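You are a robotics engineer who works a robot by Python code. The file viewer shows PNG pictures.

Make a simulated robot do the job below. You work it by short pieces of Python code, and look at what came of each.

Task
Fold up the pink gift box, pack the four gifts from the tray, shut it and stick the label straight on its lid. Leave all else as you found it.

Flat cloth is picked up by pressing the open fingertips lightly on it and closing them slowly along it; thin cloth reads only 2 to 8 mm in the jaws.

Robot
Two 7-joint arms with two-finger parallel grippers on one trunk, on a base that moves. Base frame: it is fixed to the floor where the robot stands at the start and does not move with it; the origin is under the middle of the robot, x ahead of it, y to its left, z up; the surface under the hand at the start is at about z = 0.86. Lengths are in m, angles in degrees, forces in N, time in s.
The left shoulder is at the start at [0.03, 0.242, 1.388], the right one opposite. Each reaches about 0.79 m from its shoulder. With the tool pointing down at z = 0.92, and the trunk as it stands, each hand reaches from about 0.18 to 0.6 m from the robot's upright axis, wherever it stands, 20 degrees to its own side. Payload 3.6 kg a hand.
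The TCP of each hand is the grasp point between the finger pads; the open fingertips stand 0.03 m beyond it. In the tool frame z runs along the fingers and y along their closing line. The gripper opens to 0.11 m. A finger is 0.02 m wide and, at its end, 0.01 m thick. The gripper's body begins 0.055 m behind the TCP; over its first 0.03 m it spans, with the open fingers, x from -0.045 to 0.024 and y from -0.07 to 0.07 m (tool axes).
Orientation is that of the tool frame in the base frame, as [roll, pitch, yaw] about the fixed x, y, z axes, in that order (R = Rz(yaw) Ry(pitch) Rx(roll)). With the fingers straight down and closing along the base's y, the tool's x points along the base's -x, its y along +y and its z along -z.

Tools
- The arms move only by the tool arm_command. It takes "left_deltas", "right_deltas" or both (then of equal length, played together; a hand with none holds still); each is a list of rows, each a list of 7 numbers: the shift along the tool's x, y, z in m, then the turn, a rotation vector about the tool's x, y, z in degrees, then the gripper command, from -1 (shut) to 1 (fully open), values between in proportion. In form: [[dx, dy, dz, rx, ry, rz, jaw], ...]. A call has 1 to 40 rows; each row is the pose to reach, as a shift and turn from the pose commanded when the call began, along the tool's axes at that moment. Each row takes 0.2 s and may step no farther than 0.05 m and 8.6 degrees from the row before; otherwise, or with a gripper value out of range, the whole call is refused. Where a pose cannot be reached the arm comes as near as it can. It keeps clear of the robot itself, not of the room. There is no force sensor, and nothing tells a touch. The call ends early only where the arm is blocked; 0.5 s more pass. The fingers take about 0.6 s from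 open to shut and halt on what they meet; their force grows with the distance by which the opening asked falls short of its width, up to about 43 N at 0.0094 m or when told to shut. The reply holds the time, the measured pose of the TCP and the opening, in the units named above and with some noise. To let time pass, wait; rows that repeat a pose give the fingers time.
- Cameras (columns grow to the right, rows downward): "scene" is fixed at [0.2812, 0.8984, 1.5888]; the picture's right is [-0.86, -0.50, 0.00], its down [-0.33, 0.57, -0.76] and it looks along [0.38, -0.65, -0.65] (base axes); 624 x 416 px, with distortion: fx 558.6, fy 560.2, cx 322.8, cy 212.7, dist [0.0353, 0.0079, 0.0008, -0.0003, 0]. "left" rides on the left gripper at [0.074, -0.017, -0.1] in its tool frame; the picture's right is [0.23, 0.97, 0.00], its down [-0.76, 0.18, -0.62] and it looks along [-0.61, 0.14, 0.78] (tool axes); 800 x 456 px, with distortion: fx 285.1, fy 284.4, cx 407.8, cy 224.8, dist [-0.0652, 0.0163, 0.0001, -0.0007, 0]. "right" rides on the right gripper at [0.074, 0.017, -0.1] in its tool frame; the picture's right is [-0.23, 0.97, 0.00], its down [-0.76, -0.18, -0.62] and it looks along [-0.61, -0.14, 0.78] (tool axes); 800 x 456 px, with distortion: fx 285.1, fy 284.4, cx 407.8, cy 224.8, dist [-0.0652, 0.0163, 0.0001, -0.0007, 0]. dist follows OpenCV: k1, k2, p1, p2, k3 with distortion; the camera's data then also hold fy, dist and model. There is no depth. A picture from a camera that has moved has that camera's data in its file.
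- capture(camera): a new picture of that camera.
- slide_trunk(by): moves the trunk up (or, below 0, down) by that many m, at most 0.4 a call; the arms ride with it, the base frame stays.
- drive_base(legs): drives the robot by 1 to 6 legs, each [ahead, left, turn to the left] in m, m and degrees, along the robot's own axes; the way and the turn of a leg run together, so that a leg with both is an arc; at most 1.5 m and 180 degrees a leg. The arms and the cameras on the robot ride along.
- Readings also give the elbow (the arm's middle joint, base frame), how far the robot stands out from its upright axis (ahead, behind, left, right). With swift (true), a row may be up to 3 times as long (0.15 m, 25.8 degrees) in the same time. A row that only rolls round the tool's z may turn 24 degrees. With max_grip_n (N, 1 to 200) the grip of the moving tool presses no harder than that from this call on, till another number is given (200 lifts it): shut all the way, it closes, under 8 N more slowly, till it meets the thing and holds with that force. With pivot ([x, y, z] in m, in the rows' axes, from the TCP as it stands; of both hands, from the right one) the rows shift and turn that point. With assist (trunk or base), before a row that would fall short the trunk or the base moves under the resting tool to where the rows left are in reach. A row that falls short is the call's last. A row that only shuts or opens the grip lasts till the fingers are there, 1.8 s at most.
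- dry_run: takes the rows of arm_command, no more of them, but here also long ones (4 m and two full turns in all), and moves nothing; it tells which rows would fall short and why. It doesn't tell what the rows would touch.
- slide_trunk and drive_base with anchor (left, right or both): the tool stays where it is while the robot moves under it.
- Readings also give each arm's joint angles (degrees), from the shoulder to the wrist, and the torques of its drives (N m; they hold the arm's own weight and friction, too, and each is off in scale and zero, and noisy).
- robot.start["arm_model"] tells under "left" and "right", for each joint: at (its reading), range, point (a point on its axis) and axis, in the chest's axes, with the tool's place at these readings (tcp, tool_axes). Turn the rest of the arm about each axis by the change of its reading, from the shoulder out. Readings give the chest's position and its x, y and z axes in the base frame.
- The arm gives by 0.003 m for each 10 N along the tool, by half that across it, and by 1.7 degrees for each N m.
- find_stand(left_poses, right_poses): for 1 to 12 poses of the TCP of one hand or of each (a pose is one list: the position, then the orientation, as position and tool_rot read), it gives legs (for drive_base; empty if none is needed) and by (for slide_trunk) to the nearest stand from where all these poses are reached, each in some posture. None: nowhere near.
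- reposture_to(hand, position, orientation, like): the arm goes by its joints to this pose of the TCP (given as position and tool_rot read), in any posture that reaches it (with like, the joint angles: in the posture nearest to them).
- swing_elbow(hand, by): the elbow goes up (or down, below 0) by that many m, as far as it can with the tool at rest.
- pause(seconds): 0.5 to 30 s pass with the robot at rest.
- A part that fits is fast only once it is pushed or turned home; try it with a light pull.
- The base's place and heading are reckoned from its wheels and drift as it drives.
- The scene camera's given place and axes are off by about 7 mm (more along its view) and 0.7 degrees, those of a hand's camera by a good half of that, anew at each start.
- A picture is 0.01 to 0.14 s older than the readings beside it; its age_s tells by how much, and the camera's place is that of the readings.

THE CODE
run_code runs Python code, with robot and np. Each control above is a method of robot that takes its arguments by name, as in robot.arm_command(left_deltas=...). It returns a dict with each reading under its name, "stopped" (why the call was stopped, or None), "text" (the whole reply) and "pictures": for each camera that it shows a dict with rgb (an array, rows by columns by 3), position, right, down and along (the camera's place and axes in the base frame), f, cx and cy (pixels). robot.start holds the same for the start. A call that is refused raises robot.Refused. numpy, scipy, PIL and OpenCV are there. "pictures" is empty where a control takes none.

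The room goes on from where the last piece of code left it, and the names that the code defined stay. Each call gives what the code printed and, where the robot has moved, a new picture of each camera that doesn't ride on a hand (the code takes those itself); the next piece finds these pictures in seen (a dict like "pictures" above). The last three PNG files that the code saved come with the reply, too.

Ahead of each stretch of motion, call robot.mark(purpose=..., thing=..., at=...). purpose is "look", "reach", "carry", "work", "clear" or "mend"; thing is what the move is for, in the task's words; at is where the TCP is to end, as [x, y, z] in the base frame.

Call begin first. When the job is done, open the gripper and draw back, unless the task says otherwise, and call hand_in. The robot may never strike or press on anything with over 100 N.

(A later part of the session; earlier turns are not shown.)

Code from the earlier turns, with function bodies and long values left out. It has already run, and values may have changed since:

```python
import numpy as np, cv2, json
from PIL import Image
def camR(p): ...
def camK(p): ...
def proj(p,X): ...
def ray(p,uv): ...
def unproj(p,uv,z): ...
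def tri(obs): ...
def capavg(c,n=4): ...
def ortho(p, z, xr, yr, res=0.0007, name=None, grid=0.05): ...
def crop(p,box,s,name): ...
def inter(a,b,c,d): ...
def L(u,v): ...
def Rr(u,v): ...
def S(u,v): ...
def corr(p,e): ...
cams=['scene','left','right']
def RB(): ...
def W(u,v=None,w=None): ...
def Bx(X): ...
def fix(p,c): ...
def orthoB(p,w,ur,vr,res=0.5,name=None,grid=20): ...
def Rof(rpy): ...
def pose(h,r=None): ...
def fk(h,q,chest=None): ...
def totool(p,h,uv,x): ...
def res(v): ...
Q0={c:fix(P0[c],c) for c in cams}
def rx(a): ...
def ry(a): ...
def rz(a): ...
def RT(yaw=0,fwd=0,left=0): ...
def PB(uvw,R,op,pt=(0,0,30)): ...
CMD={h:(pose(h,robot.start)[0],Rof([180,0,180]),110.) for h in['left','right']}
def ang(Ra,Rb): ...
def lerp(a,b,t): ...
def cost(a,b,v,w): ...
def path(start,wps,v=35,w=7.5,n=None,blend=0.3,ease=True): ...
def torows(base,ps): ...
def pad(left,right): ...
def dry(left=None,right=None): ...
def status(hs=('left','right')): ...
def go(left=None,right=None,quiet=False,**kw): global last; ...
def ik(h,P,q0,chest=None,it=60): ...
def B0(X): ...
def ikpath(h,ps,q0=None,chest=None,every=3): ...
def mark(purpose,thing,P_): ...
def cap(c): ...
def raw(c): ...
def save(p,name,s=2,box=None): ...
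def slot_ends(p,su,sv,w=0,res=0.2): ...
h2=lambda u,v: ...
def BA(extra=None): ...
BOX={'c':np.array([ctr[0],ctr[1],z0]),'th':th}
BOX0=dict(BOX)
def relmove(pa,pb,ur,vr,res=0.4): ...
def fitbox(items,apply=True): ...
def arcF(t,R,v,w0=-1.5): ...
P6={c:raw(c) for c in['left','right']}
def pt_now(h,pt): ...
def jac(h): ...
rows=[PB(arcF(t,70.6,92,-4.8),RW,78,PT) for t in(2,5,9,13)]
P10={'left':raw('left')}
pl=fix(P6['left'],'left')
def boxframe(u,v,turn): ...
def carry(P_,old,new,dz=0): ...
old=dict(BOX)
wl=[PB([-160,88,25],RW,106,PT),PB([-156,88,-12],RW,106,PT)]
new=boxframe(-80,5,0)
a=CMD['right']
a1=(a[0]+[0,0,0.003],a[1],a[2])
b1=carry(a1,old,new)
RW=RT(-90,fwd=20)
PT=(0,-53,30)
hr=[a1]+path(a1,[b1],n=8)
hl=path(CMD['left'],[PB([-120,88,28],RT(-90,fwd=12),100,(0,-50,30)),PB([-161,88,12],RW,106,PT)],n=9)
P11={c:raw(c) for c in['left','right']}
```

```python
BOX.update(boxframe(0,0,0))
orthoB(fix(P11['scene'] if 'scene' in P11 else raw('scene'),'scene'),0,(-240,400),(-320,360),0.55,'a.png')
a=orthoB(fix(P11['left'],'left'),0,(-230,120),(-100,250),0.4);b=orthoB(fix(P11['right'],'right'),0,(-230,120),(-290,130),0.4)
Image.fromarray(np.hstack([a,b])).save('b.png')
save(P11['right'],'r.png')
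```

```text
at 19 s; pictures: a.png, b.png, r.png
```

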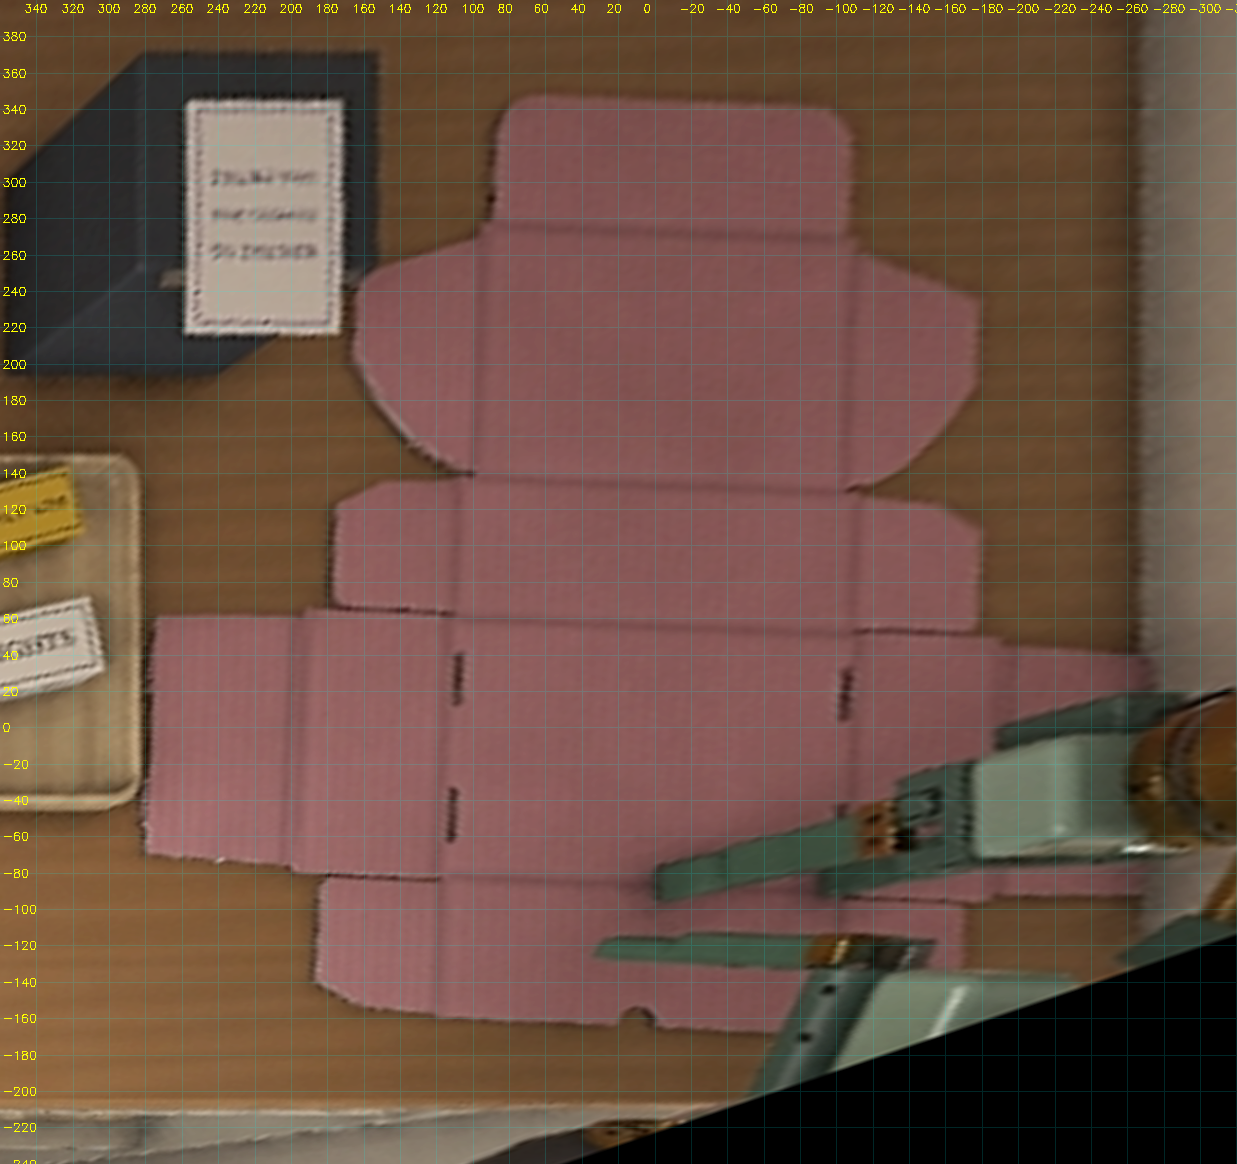

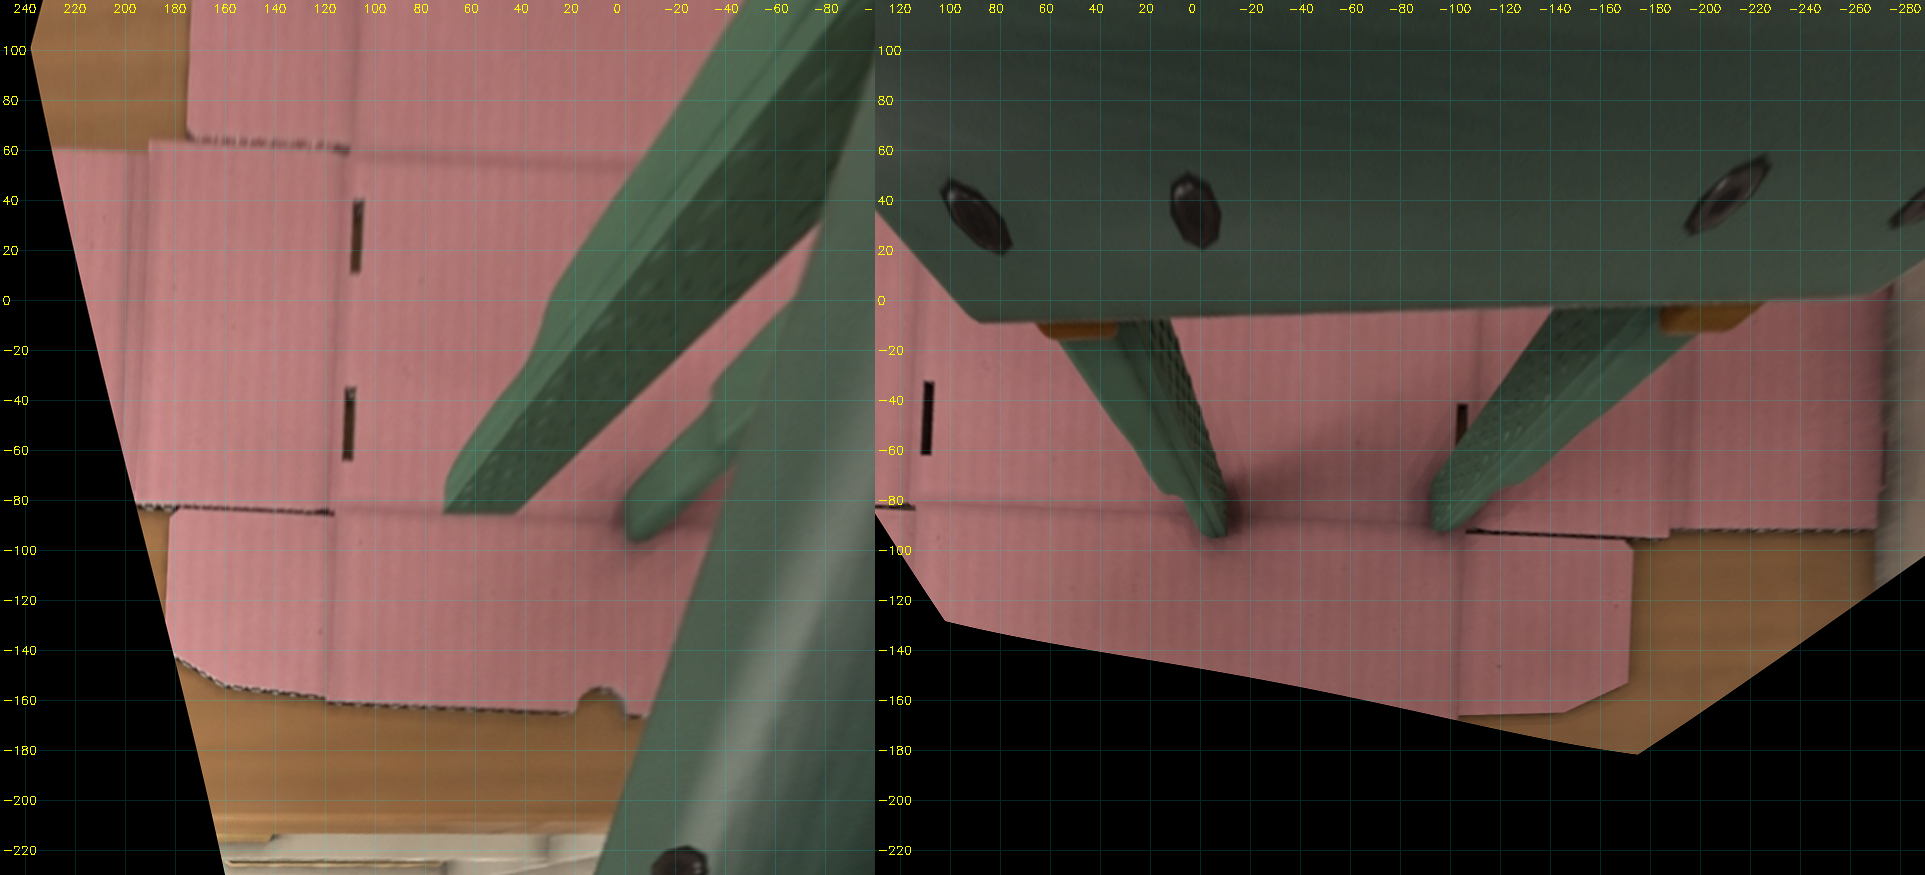

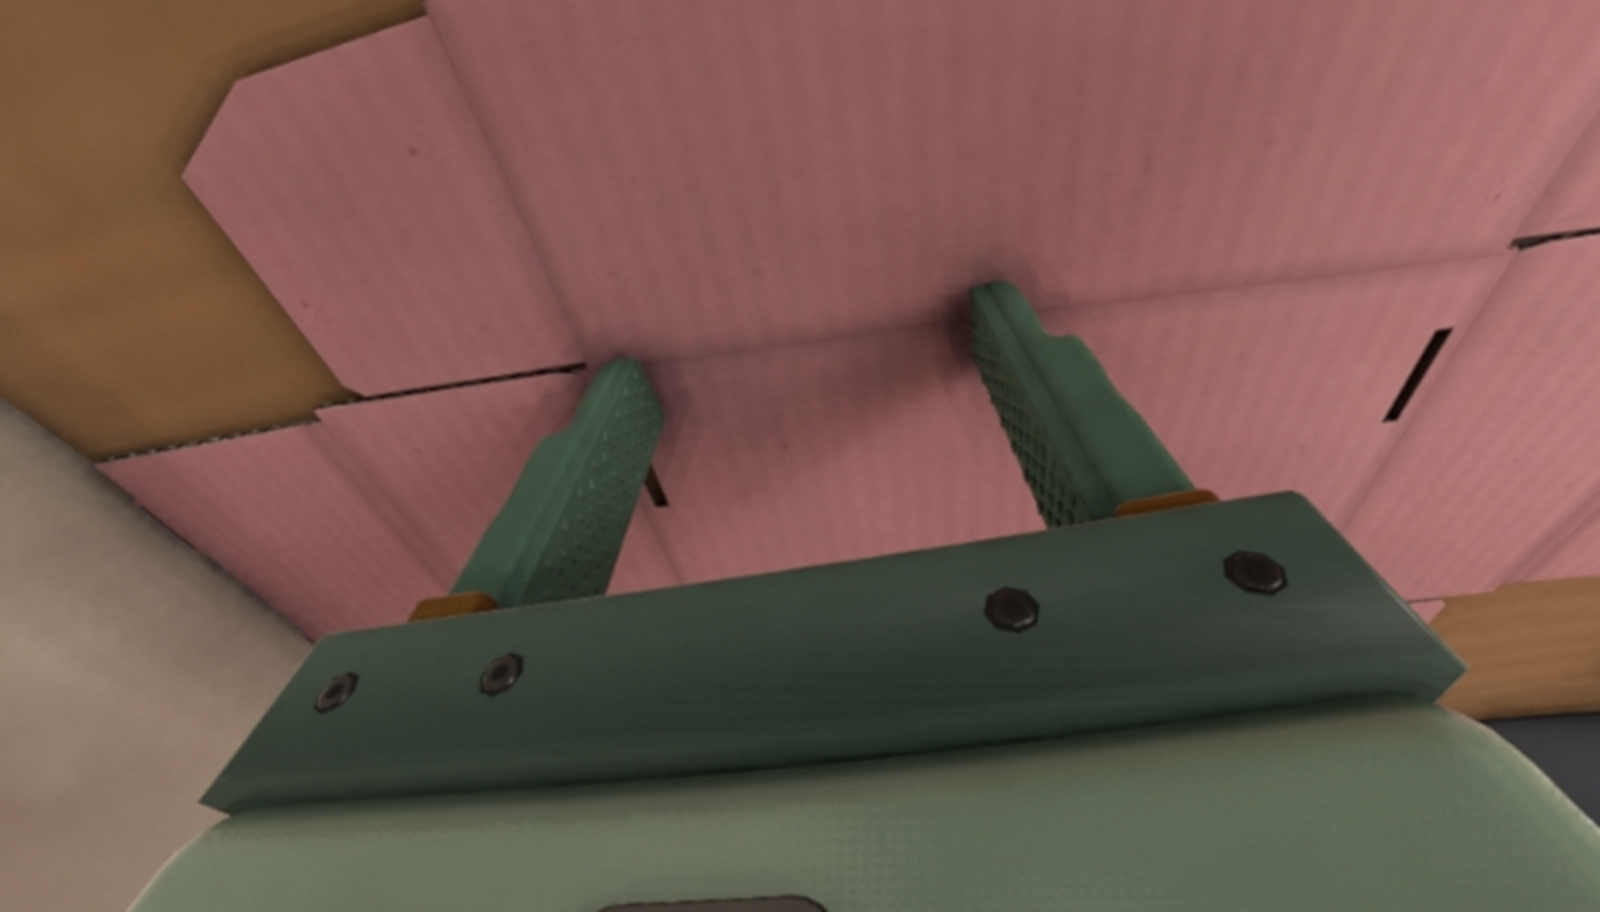

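```python
BOX.update(boxframe(-15.5,3,-2.3))
fitbox([(fix(P11['right'],'right'),'LF'),(fix(P11['left'],'left'),'LF LB'),(fix(raw('scene'),'scene'),'RB')],False)
fitbox([(fix(raw('scene'),'scene'),'LF LB RB')],False)
fitbox([(fix(P11['left'],'left'),'LF LB')],False)
BOX.update(boxframe(-16,3,-2.3))
RLh=RT(-90,fwd=-3);PTL=(0,53,30)
RRh=RT(0,left=3);PTR=(10,-58,30)
print(RRh@[0,1,0])
hl=path(CMD['left'],[PB([10,180,45],RT(-90,fwd=5),106,PTL),PB([78,222,20],RLh,106,PTL),PB([78,222,4],RLh,106,PTL)])
a=CMD['right']
hr=path(a,[(a[0]+[0,0,0.025],a[1],85),PB([78,-212,25],RRh,106,PTR),PB([78,-212,4],RRh,106,PTR)],n=len(hl))
print(dry(hl,hr));ikpath('left',hl);ikpath('right',hr)
save(P11['left'],'l.png',10,(400,60,520,200))
```

```text
LF [-50.5 -21.4 104.8]
LF [-52.6 -24.  106.1]
LB [ 22.6  50.9 105.9]
RB [  23.8   51.9 -106.7]
centre(B0) [-15.4   2.3   0. ] turn -2.2 resid 1.6
LF [-51.9 -21.9 107.2]
LB [ 23.7  52.1 107. ]
RB [  23.9   52.1 -106.7]
centre(B0) [-15.1   3.3   0. ] turn -2.38 resid 0.8
LF [-52.6 -24.  106.1]
LB [ 22.6  50.9 105.9]
centre(B0) [-16.6   2.5   0. ] turn -2.43 resid 0.5
[0.2227323  0.97347381 0.05233596]
every row is in reach
left 2 [  40.   10.  -87.   95.   59. -102.   15.] 0.0 elb [-268.  410.  282.] wr [-169.  139.  250.]
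left 5 [ 48.   9. -79.  76.  74. -96.  -8.] 0.0 elb [-231.  411.  315.] wr [-51. 192. 256.]
left 8 [ 53.  -2. -75.  41.  80. -88. -33.] 0.0 elb [-205.  353.  337.] wr [ 30. 223. 227.]
right 2 [  3.   1.   1. 100. 137. 127. 144.] 0.0 elb [-328. -130.  214.] wr [-44. -83. 243.]
right 5 [ 14.   5.   8.  86. 143. 123. 141.] 0.0 elb [-265. -143.  229.] wr [  24. -134.  246.]
right 8 [ 23.   6.  14.  70. 147. 112. 141.] 0.0 elb [-223. -143.  247.] wr [  65. -166.  227.]
at 19 s; pictures: scene, l.png
```

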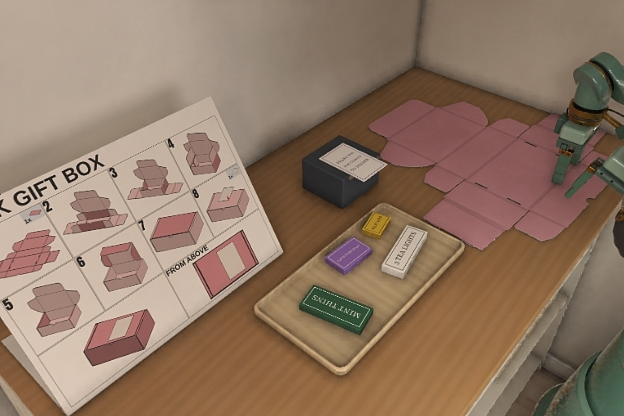

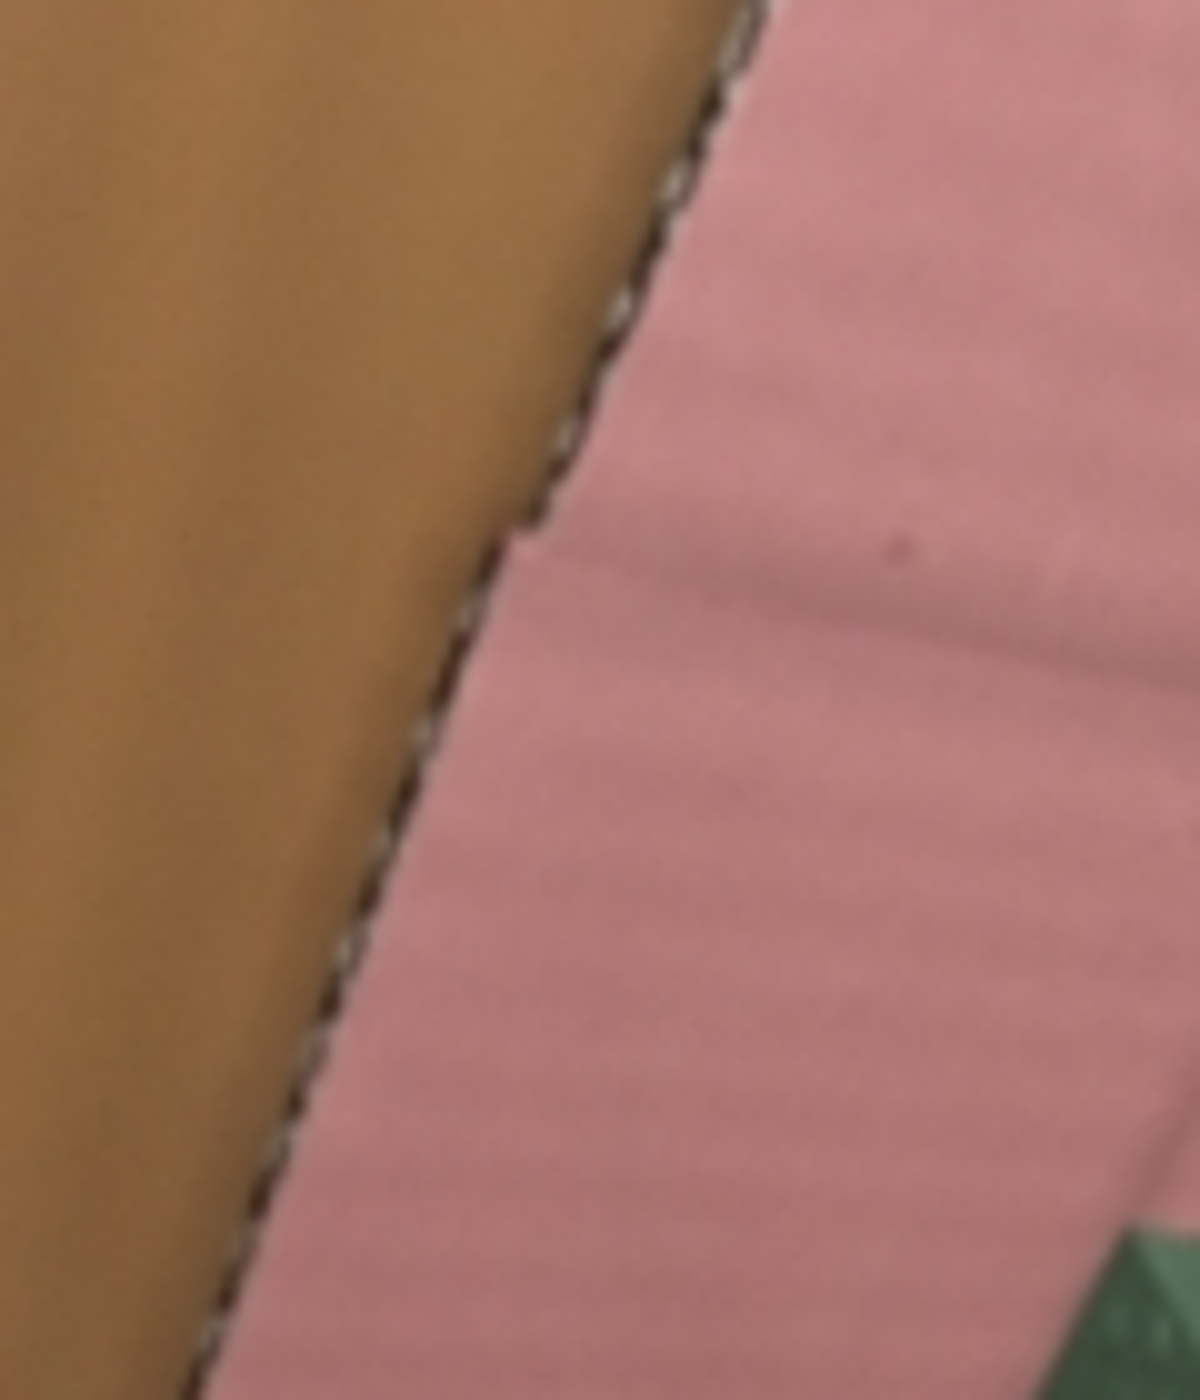

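```python
hl=path(CMD['left'],[PB([10,180,45],RT(-90,fwd=5),106,PTL),PB([76,222,20],RLh,106,PTL),PB([76,222,2],RLh,106,PTL)])+[PB([76,222,-3.7],RLh,106,PTL)]
a=CMD['right']
hr=path(a,[(a[0]+[0,0,0.025],a[1],85),PB([76,-213,25],RRh,106,PTR),PB([76,-213,2],RRh,106,PTR)],n=len(hl)-1)+[PB([76,-213,-3.6],RRh,106,PTR)]
mark('reach','pink gift box: far edges of the side walls',hl[-1])
go(hl,hr)
print(pt_now('left',PTL),pt_now('right',PTR))
P12={c:raw(c) for c in['left','right']}
save(P12['left'],'l.png');save(P12['right'],'r.png')
```

```text
left: tip [ 23.5 222.1   0.8] err(mm,box) [0.6 0.  1.8] rot err [0.1  0.2  0.09] open 105.4/106.0 elbow0 [-206.  349.  334.]
   q [52.2, -2.7, -74.6, 39.7, 78.5, -86.8, -34.3] tq [13.62, -1.3, 3.69, 2.15, -0.07, 0.04, -0.12]
right: tip [  85.2 -154.1    0.5] err(mm,box) [-0.8  0.9  1.1] rot err [ 0.   -0.1   0.09] open 106.2/106.0 elbow0 [-223. -125.  246.]
   q [23.4, 2.4, 19.8, 69.4, 141.9, 110.9, 137.5] tq [10.12, 2.05, -0.72, 5.73, -0.03, -0.02, 0.0]
[ 76.5 222.2  -2.1] [  75.3 -212.1   -2.5]
at 22 s; pictures: scene, l.png, r.png
```

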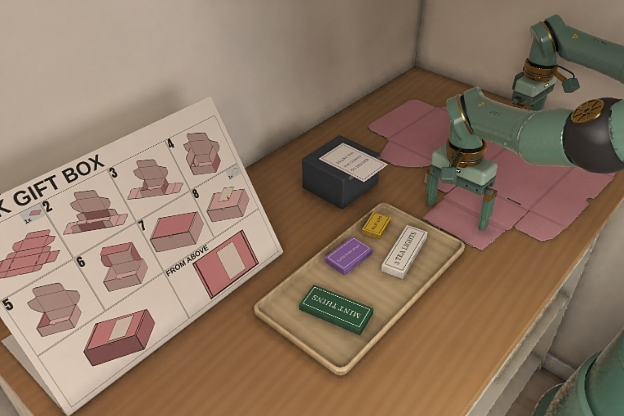

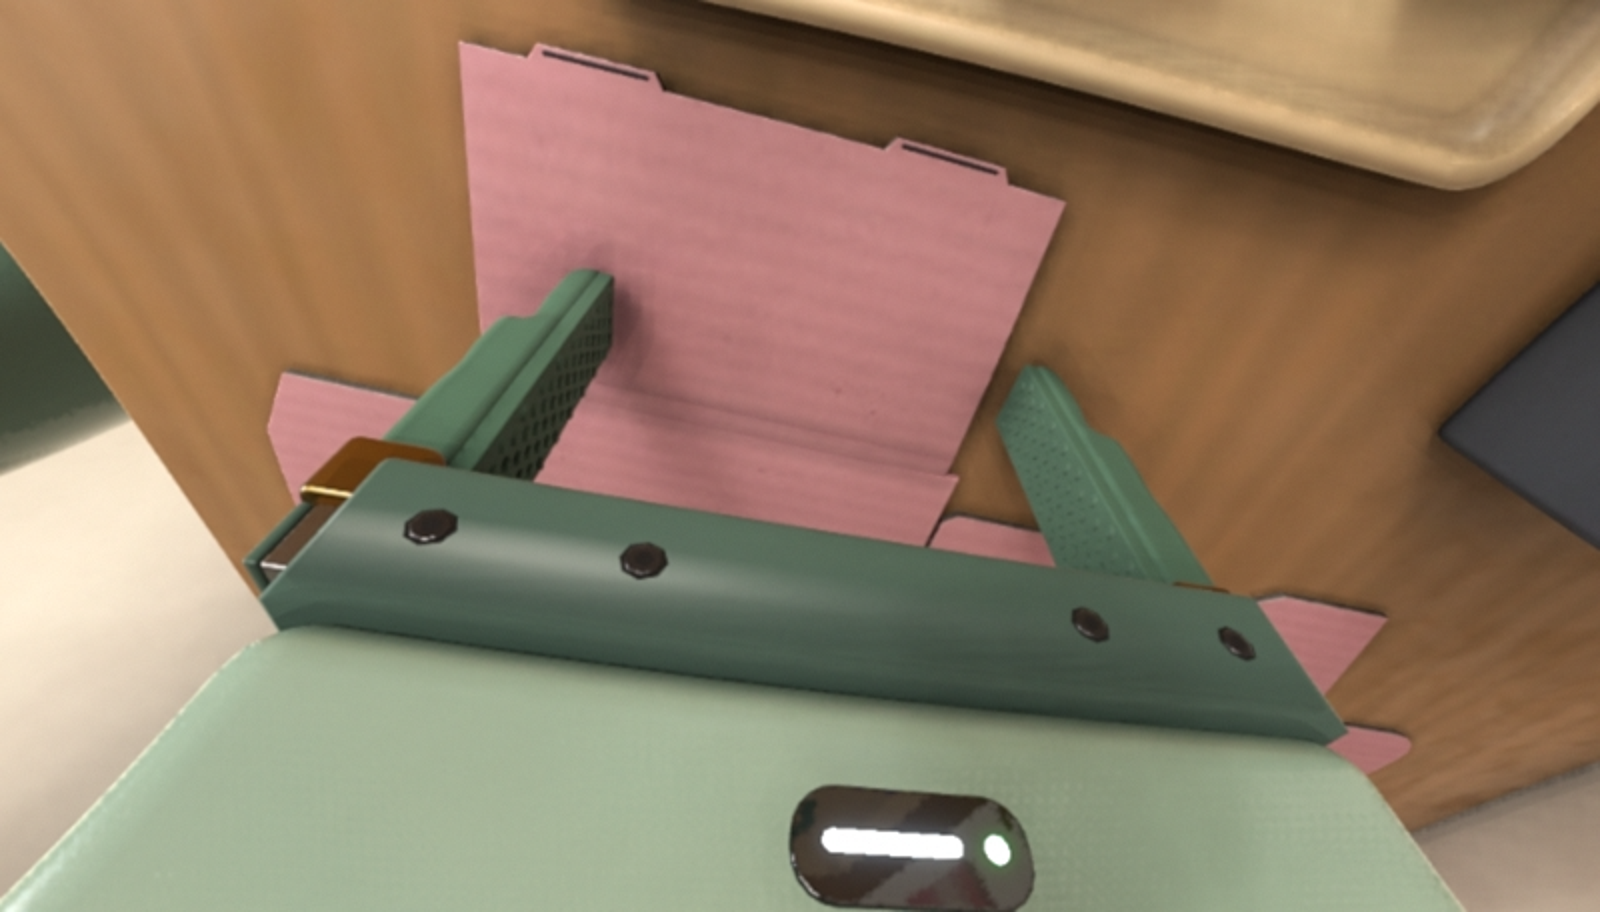

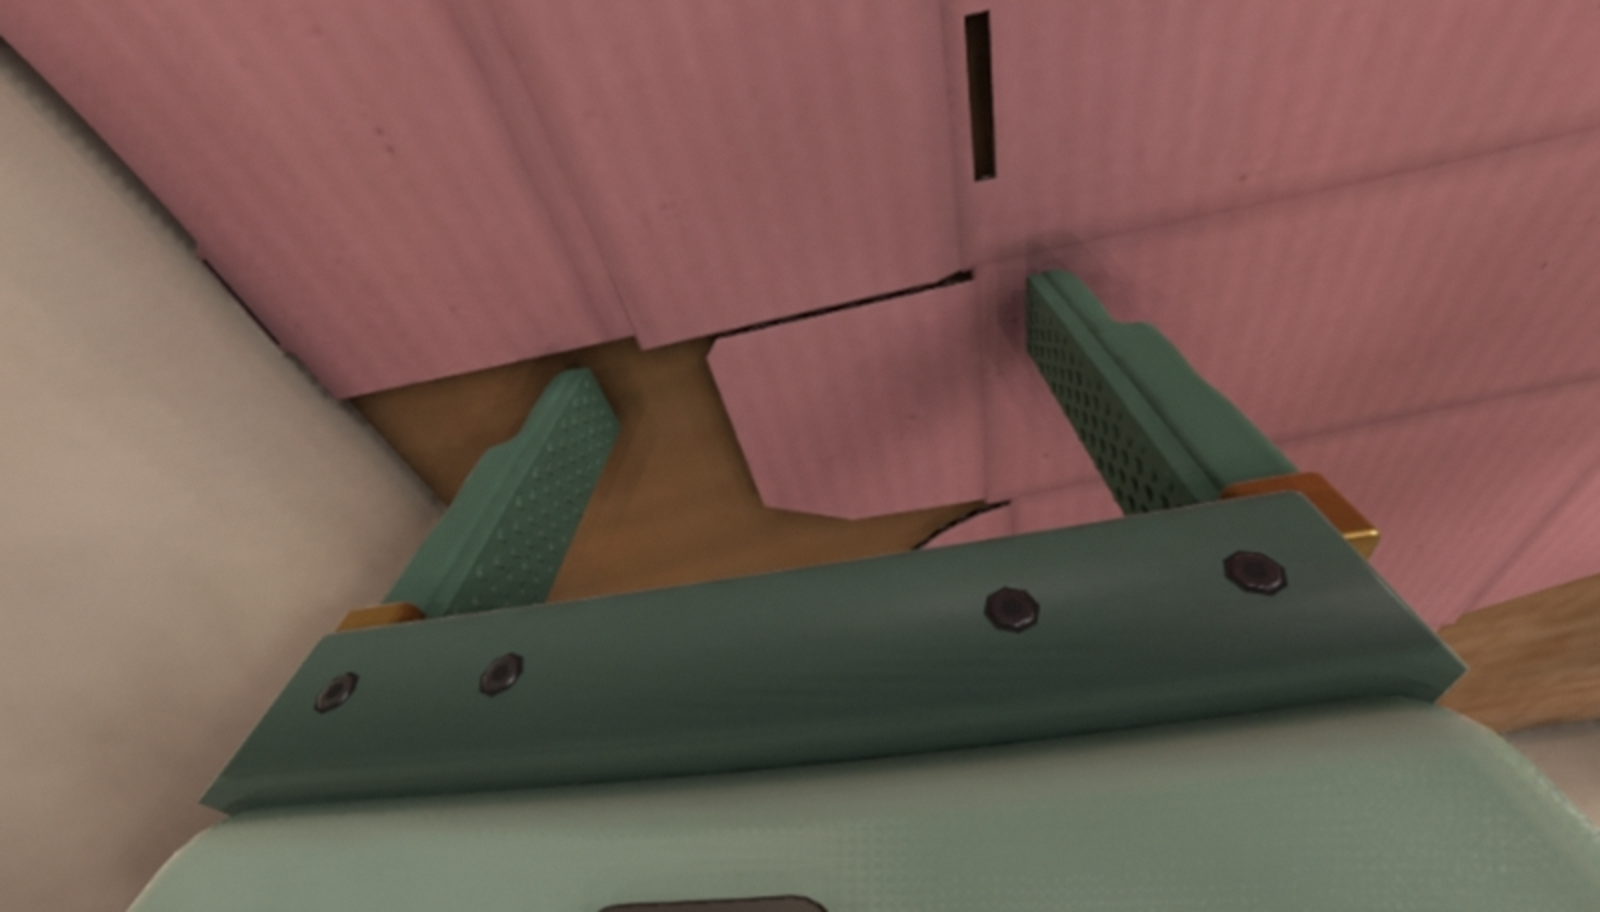

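```python
a=CMD['left'];b=CMD['right']
a1=PB([70,222,-4.4],RLh,106,PTL);b1=PB([70,-213,-4.1],RRh,106,PTR)
BOX.update(boxframe(-80,4,0))
RLh=RT(-90,fwd=-3);RRh=RT(0,left=3)
a2=PB([67,222,-4.4],RLh,106,PTL);b2=PB([67,-213,-4.1],RRh,106,PTR)
hl=[a1]+path(a1,[a2],n=7);hr=[b1]+path(b1,[b2],n=7)
mark('carry','pink gift box: slide the front wall over the table edge',a2)
go(hl,hr)
print(pt_now('left',PTL),pt_now('right',PTR))
P13={c:raw(c) for c in cams}
save(P13['left'],'l.png');save(P13['right'],'r.png')
orthoB(fix(P13['scene'],'scene'),0,(-200,400),(-320,360),0.55,'a.png');
```

```text
left: tip [ 14.  223.    0.9] err(mm,box) [-0.3  1.   2.6] rot err [ 0.1  -0.5  -0.01] open 105.7/106.0 elbow0 [-249.  425.  302.]
   q [44.6, 12.5, -77.8, 73.2, 76.2, -94.7, -11.9] tq [9.57, 0.87, 4.48, 2.77, 0.45, -0.13, -0.12]
right: tip [  77.6 -154.7   -0.6] err(mm,box) [0.5 0.4 0.5] rot err [-0.1  -0.3   0.29] open 106.2/106.0 elbow0 [-294. -119.  218.]
   q [10.3, -0.6, 19.0, 87.6, 139.9, 117.8, 131.9] tq [6.44, 2.05, -0.12, 5.5, 0.09, 0.33, 0.01]
[ 67.  223.   -1.4] [  67.9 -212.7   -3.5]
at 24 s; pictures: scene, l.png, r.png, a.png
```

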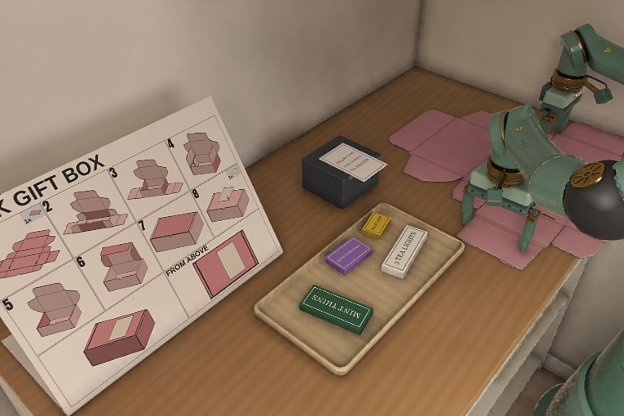

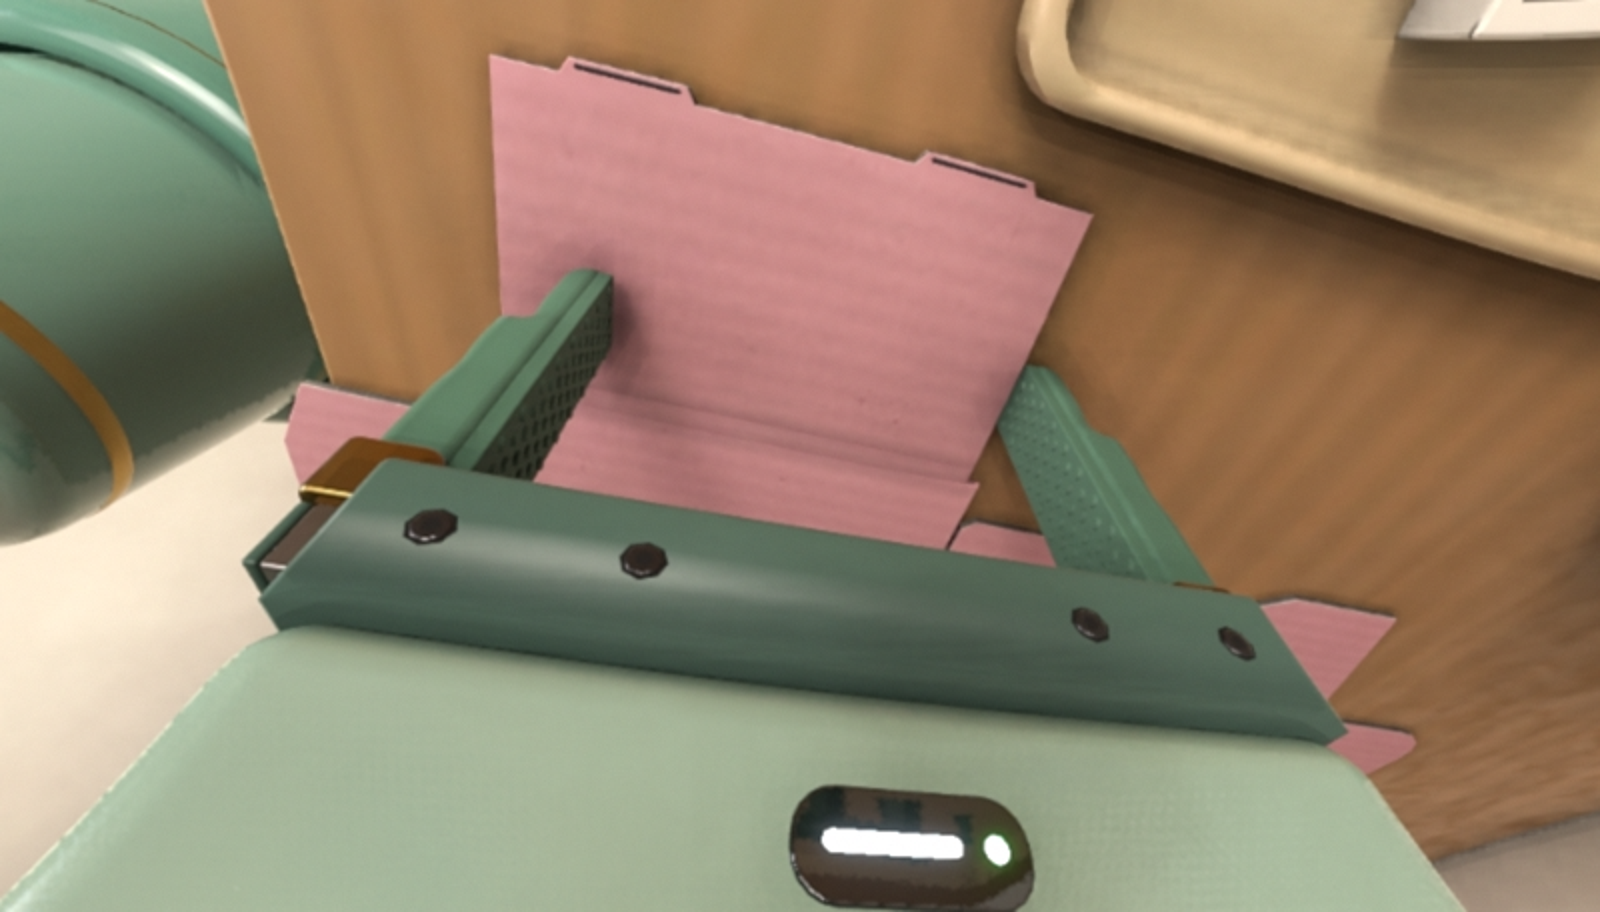

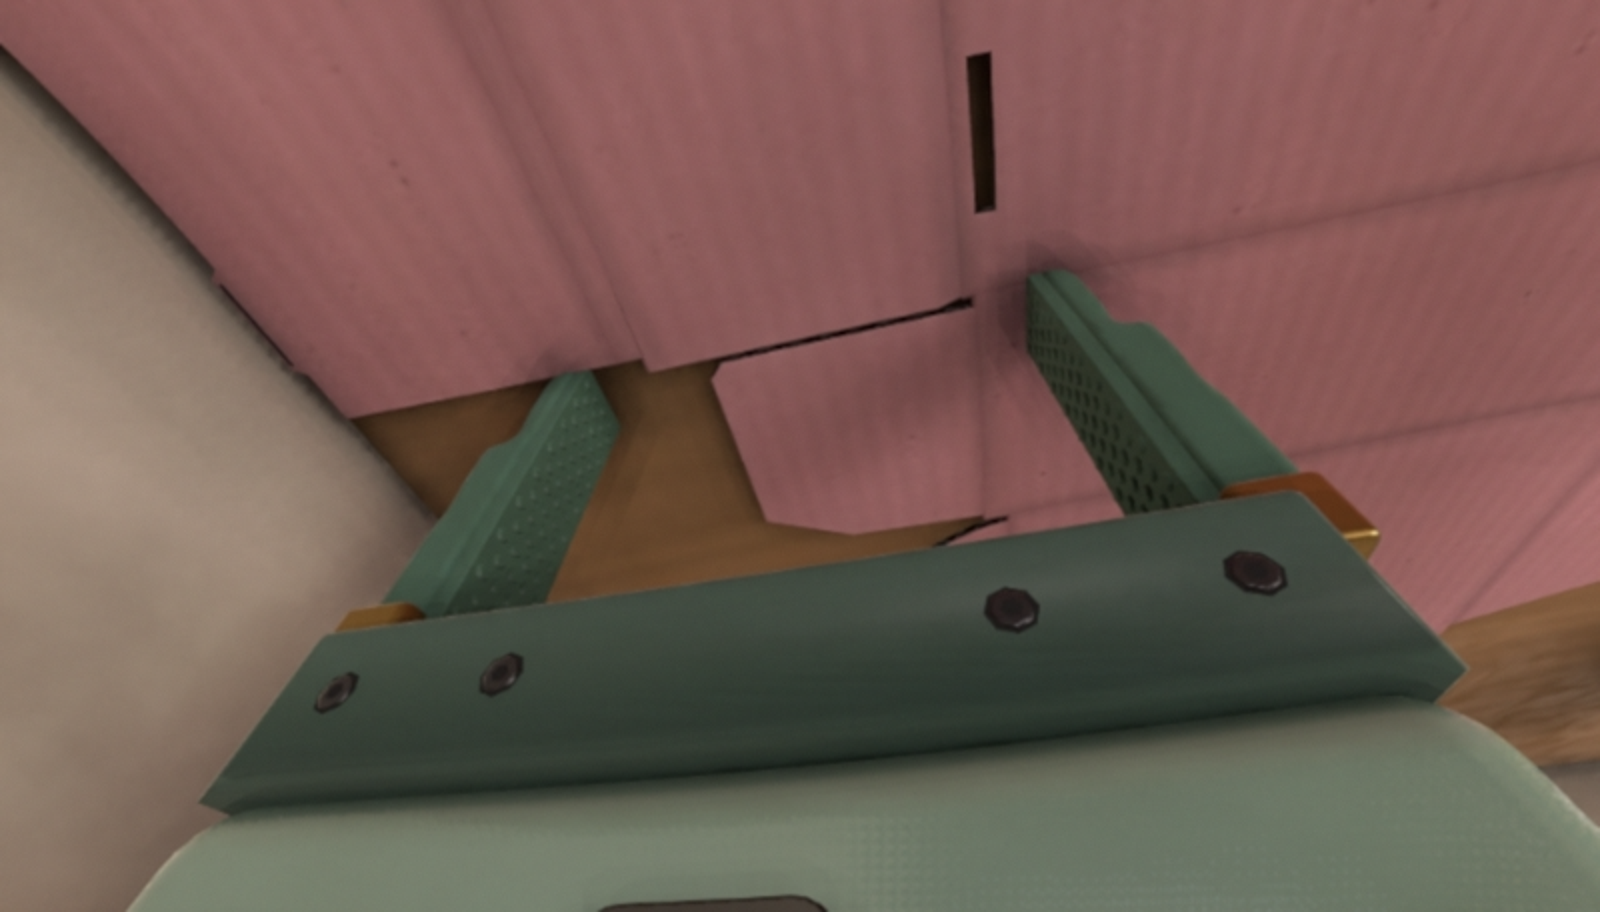

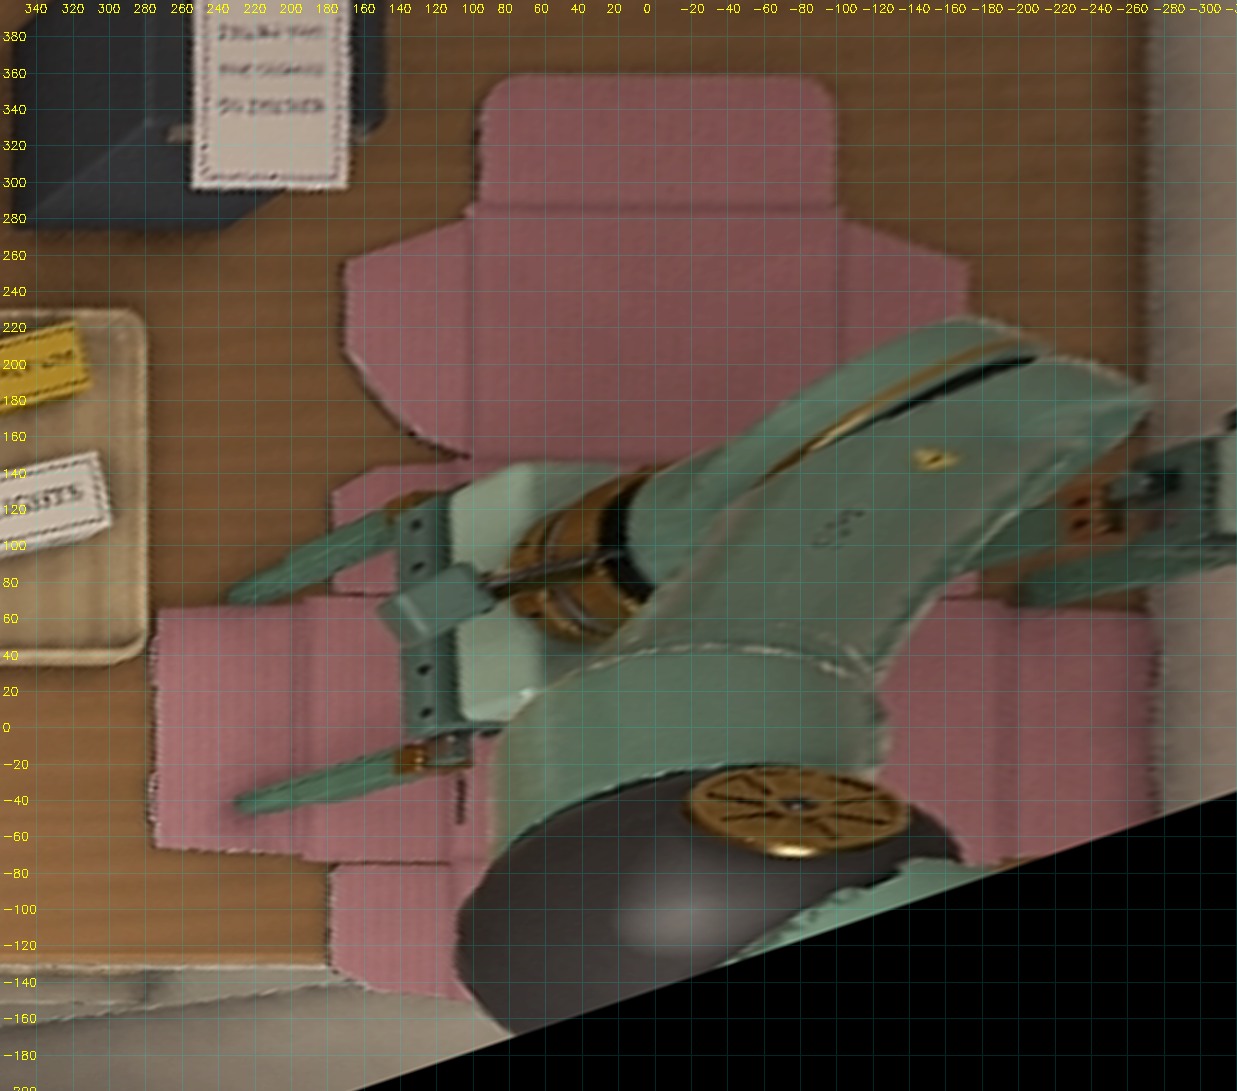

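```python
BOX.update(boxframe(-81,4,0))
RW=RT(-90,fwd=20);PT=(0,-52.7,30)
a=CMD['left'];b=CMD['right']
up=lambda P_,dz,du=0,dv=0,op=None:(P_[0]+RB()@np.array([du,dv,dz])/1000,P_[1],P_[2] if op is None else op)
hl=path(a,[up(a,25,3),PB([-158,88,25],RW,106,PT),PB([-152,88,-13],RW,106,PT)])
hr=path(b,[up(b,25,3),PB([0,-55,22],RT(),80),PB([0,-55,2],RT(),80)],n=len(hl)-3)+[PB([0,-55,-2],RT(),80),PB([0,-55,-4.5],RT(),80)]
print(dry(hl,hr))
mark('reach','pink gift box: hold the base, under the front wall',hl[-1])
go(hl,hr)
print(pt_now('left',PT))
P14={c:raw(c) for c in['left','right']}
fitbox([(fix(P14['right'],'right'),'RF LB')],False)
fitbox([(fix(P14['left'],'left'),'LF LB')],False)
save(P14['left'],'l.png')
```

```text
every row is in reach
left: tip [-103.1   88.2    6.6] err(mm,box) [-0.8  0.2  1.5] rot err [-0.   -0.4  -0.21] open 105.6/106.0 elbow0 [-297.  378.  257.]
   q [32.9, 5.3, -97.0, 95.3, 42.2, -102.6, 28.7] tq [6.89, -2.92, 4.66, 3.9, -0.31, -0.04, -0.23]
right: tip [ -0.5 -55.5   1.3] err(mm,box) [-0.6 -0.5  5.8] rot err [-0.   -0.1  -0.11] open 79.6/80.0 elbow0 [-364. -107.  213.]
   q [-2.9, -4.2, -0.4, 101.5, 135.0, 119.7, 149.4] tq [3.88, -0.99, -0.09, 3.12, 0.36, 0.01, -0.03]
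[-152.5   88.4  -11.8]
RF [ -54.2  -24.7 -108.6]
LB [ 22.   51.  104.7]
centre(B0) [-82.5   2.1   0. ] turn -0.13 resid 0.3
LF [-54.3 -25.4 105.8]
LB [ 20.6  49.4 105.6]
centre(B0) [-83.6   3.1   0. ] turn -0.09 resid 0.4
at 26 s; pictures: scene, l.png
```

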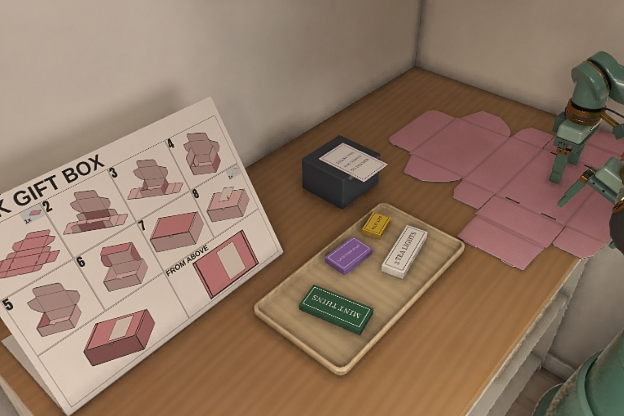

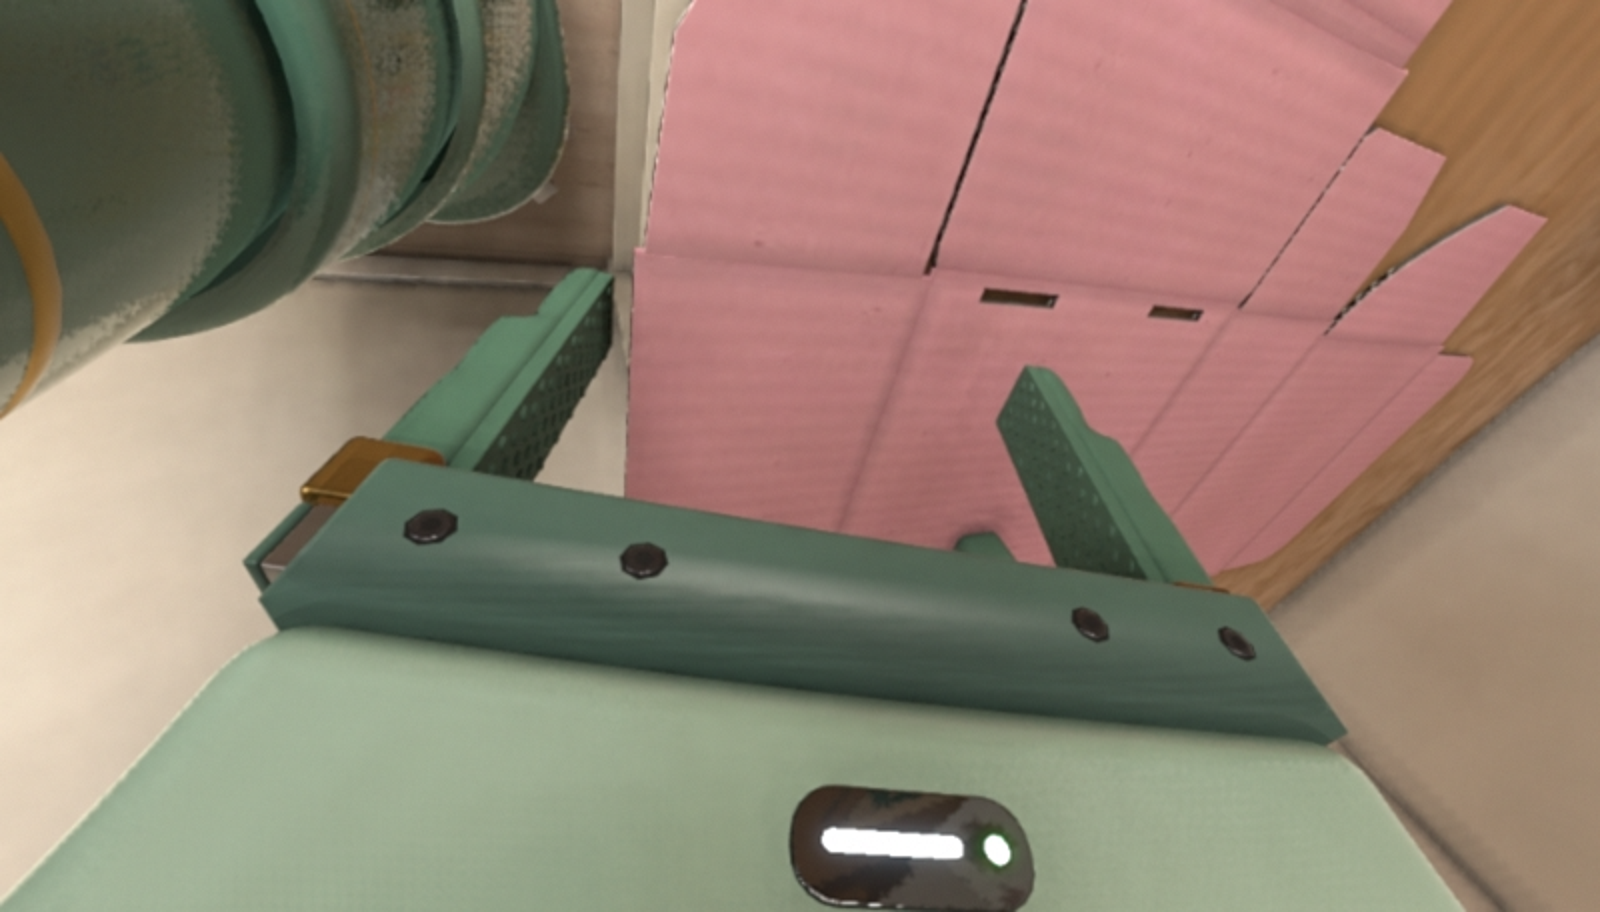

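```python
fitbox([(fix(P14['right'],'right'),'RF LB'),(fix(P14['left'],'left'),'LF LB')])
def scoopF(t,d,ov=12):
    e=np.array(arcF(t,76.8-d,88,-2));return PB(e+[ov*np.sin(np.radians(20)),0,-ov*np.cos(np.radians(20))-1.2],RW,106,PT)
rows=[scoopF(0,0),scoopF(1.5,2.5),scoopF(6,3),scoopF(12,3),scoopF(19,3),scoopF(25,3)]
mark('work','pink gift box: raise the front wall',rows[-1])
go(rows);print(pt_now('left',PT))
P15={c:raw(c) for c in cams}
fitbox([(fix(P15['left'],'left'),'LF LB')],False)
save(P15['left'],'l.png');save(P15['right'],'r.png')
t,R,pts,ax=jac('left');f=t+R@np.array(PT)/1000
print('torque per N pushing +u',(np.cross(ax,f-pts)@RB()[:,0]).round(3),'up',(np.cross(ax,f-pts)@RB()[:,2]).round(3))
```

```text
RF [ -54.2  -24.7 -108.6]
LB [ 22.   51.  104.7]
LF [-54.3 -25.4 105.8]
LB [ 20.6  49.4 105.6]
centre(B0) [-82.9   2.6   0. ] turn 0.05 resid 0.7
left: tip [-86.8  88.8  34.8] err(mm,box) [-1.5  0.7  0.1] rot err [ 0.2   0.1  -0.01] open 105.8/106.0 elbow0 [-284.  378.  262.]
   q [35.1, 4.9, -94.2, 98.6, 48.0, -108.4, 29.6] tq [9.09, -4.31, 6.19, 3.77, -0.8, -0.19, -0.18]
[-136.4   88.9   16.9]
LF [-42.  -17.1 109.6]
LB [ 32.4  58.9 106.1]
centre(B0) [-79.3   4.    0. ] turn -2.33 resid 2.0
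torque per N pushing +u [ 0.499  0.064  0.306 -0.136 -0.224 -0.096 -0.   ] up [ 0.185 -0.246  0.178  0.243 -0.025 -0.012 -0.   ]
at 28 s; pictures: scene, l.png, r.png
```

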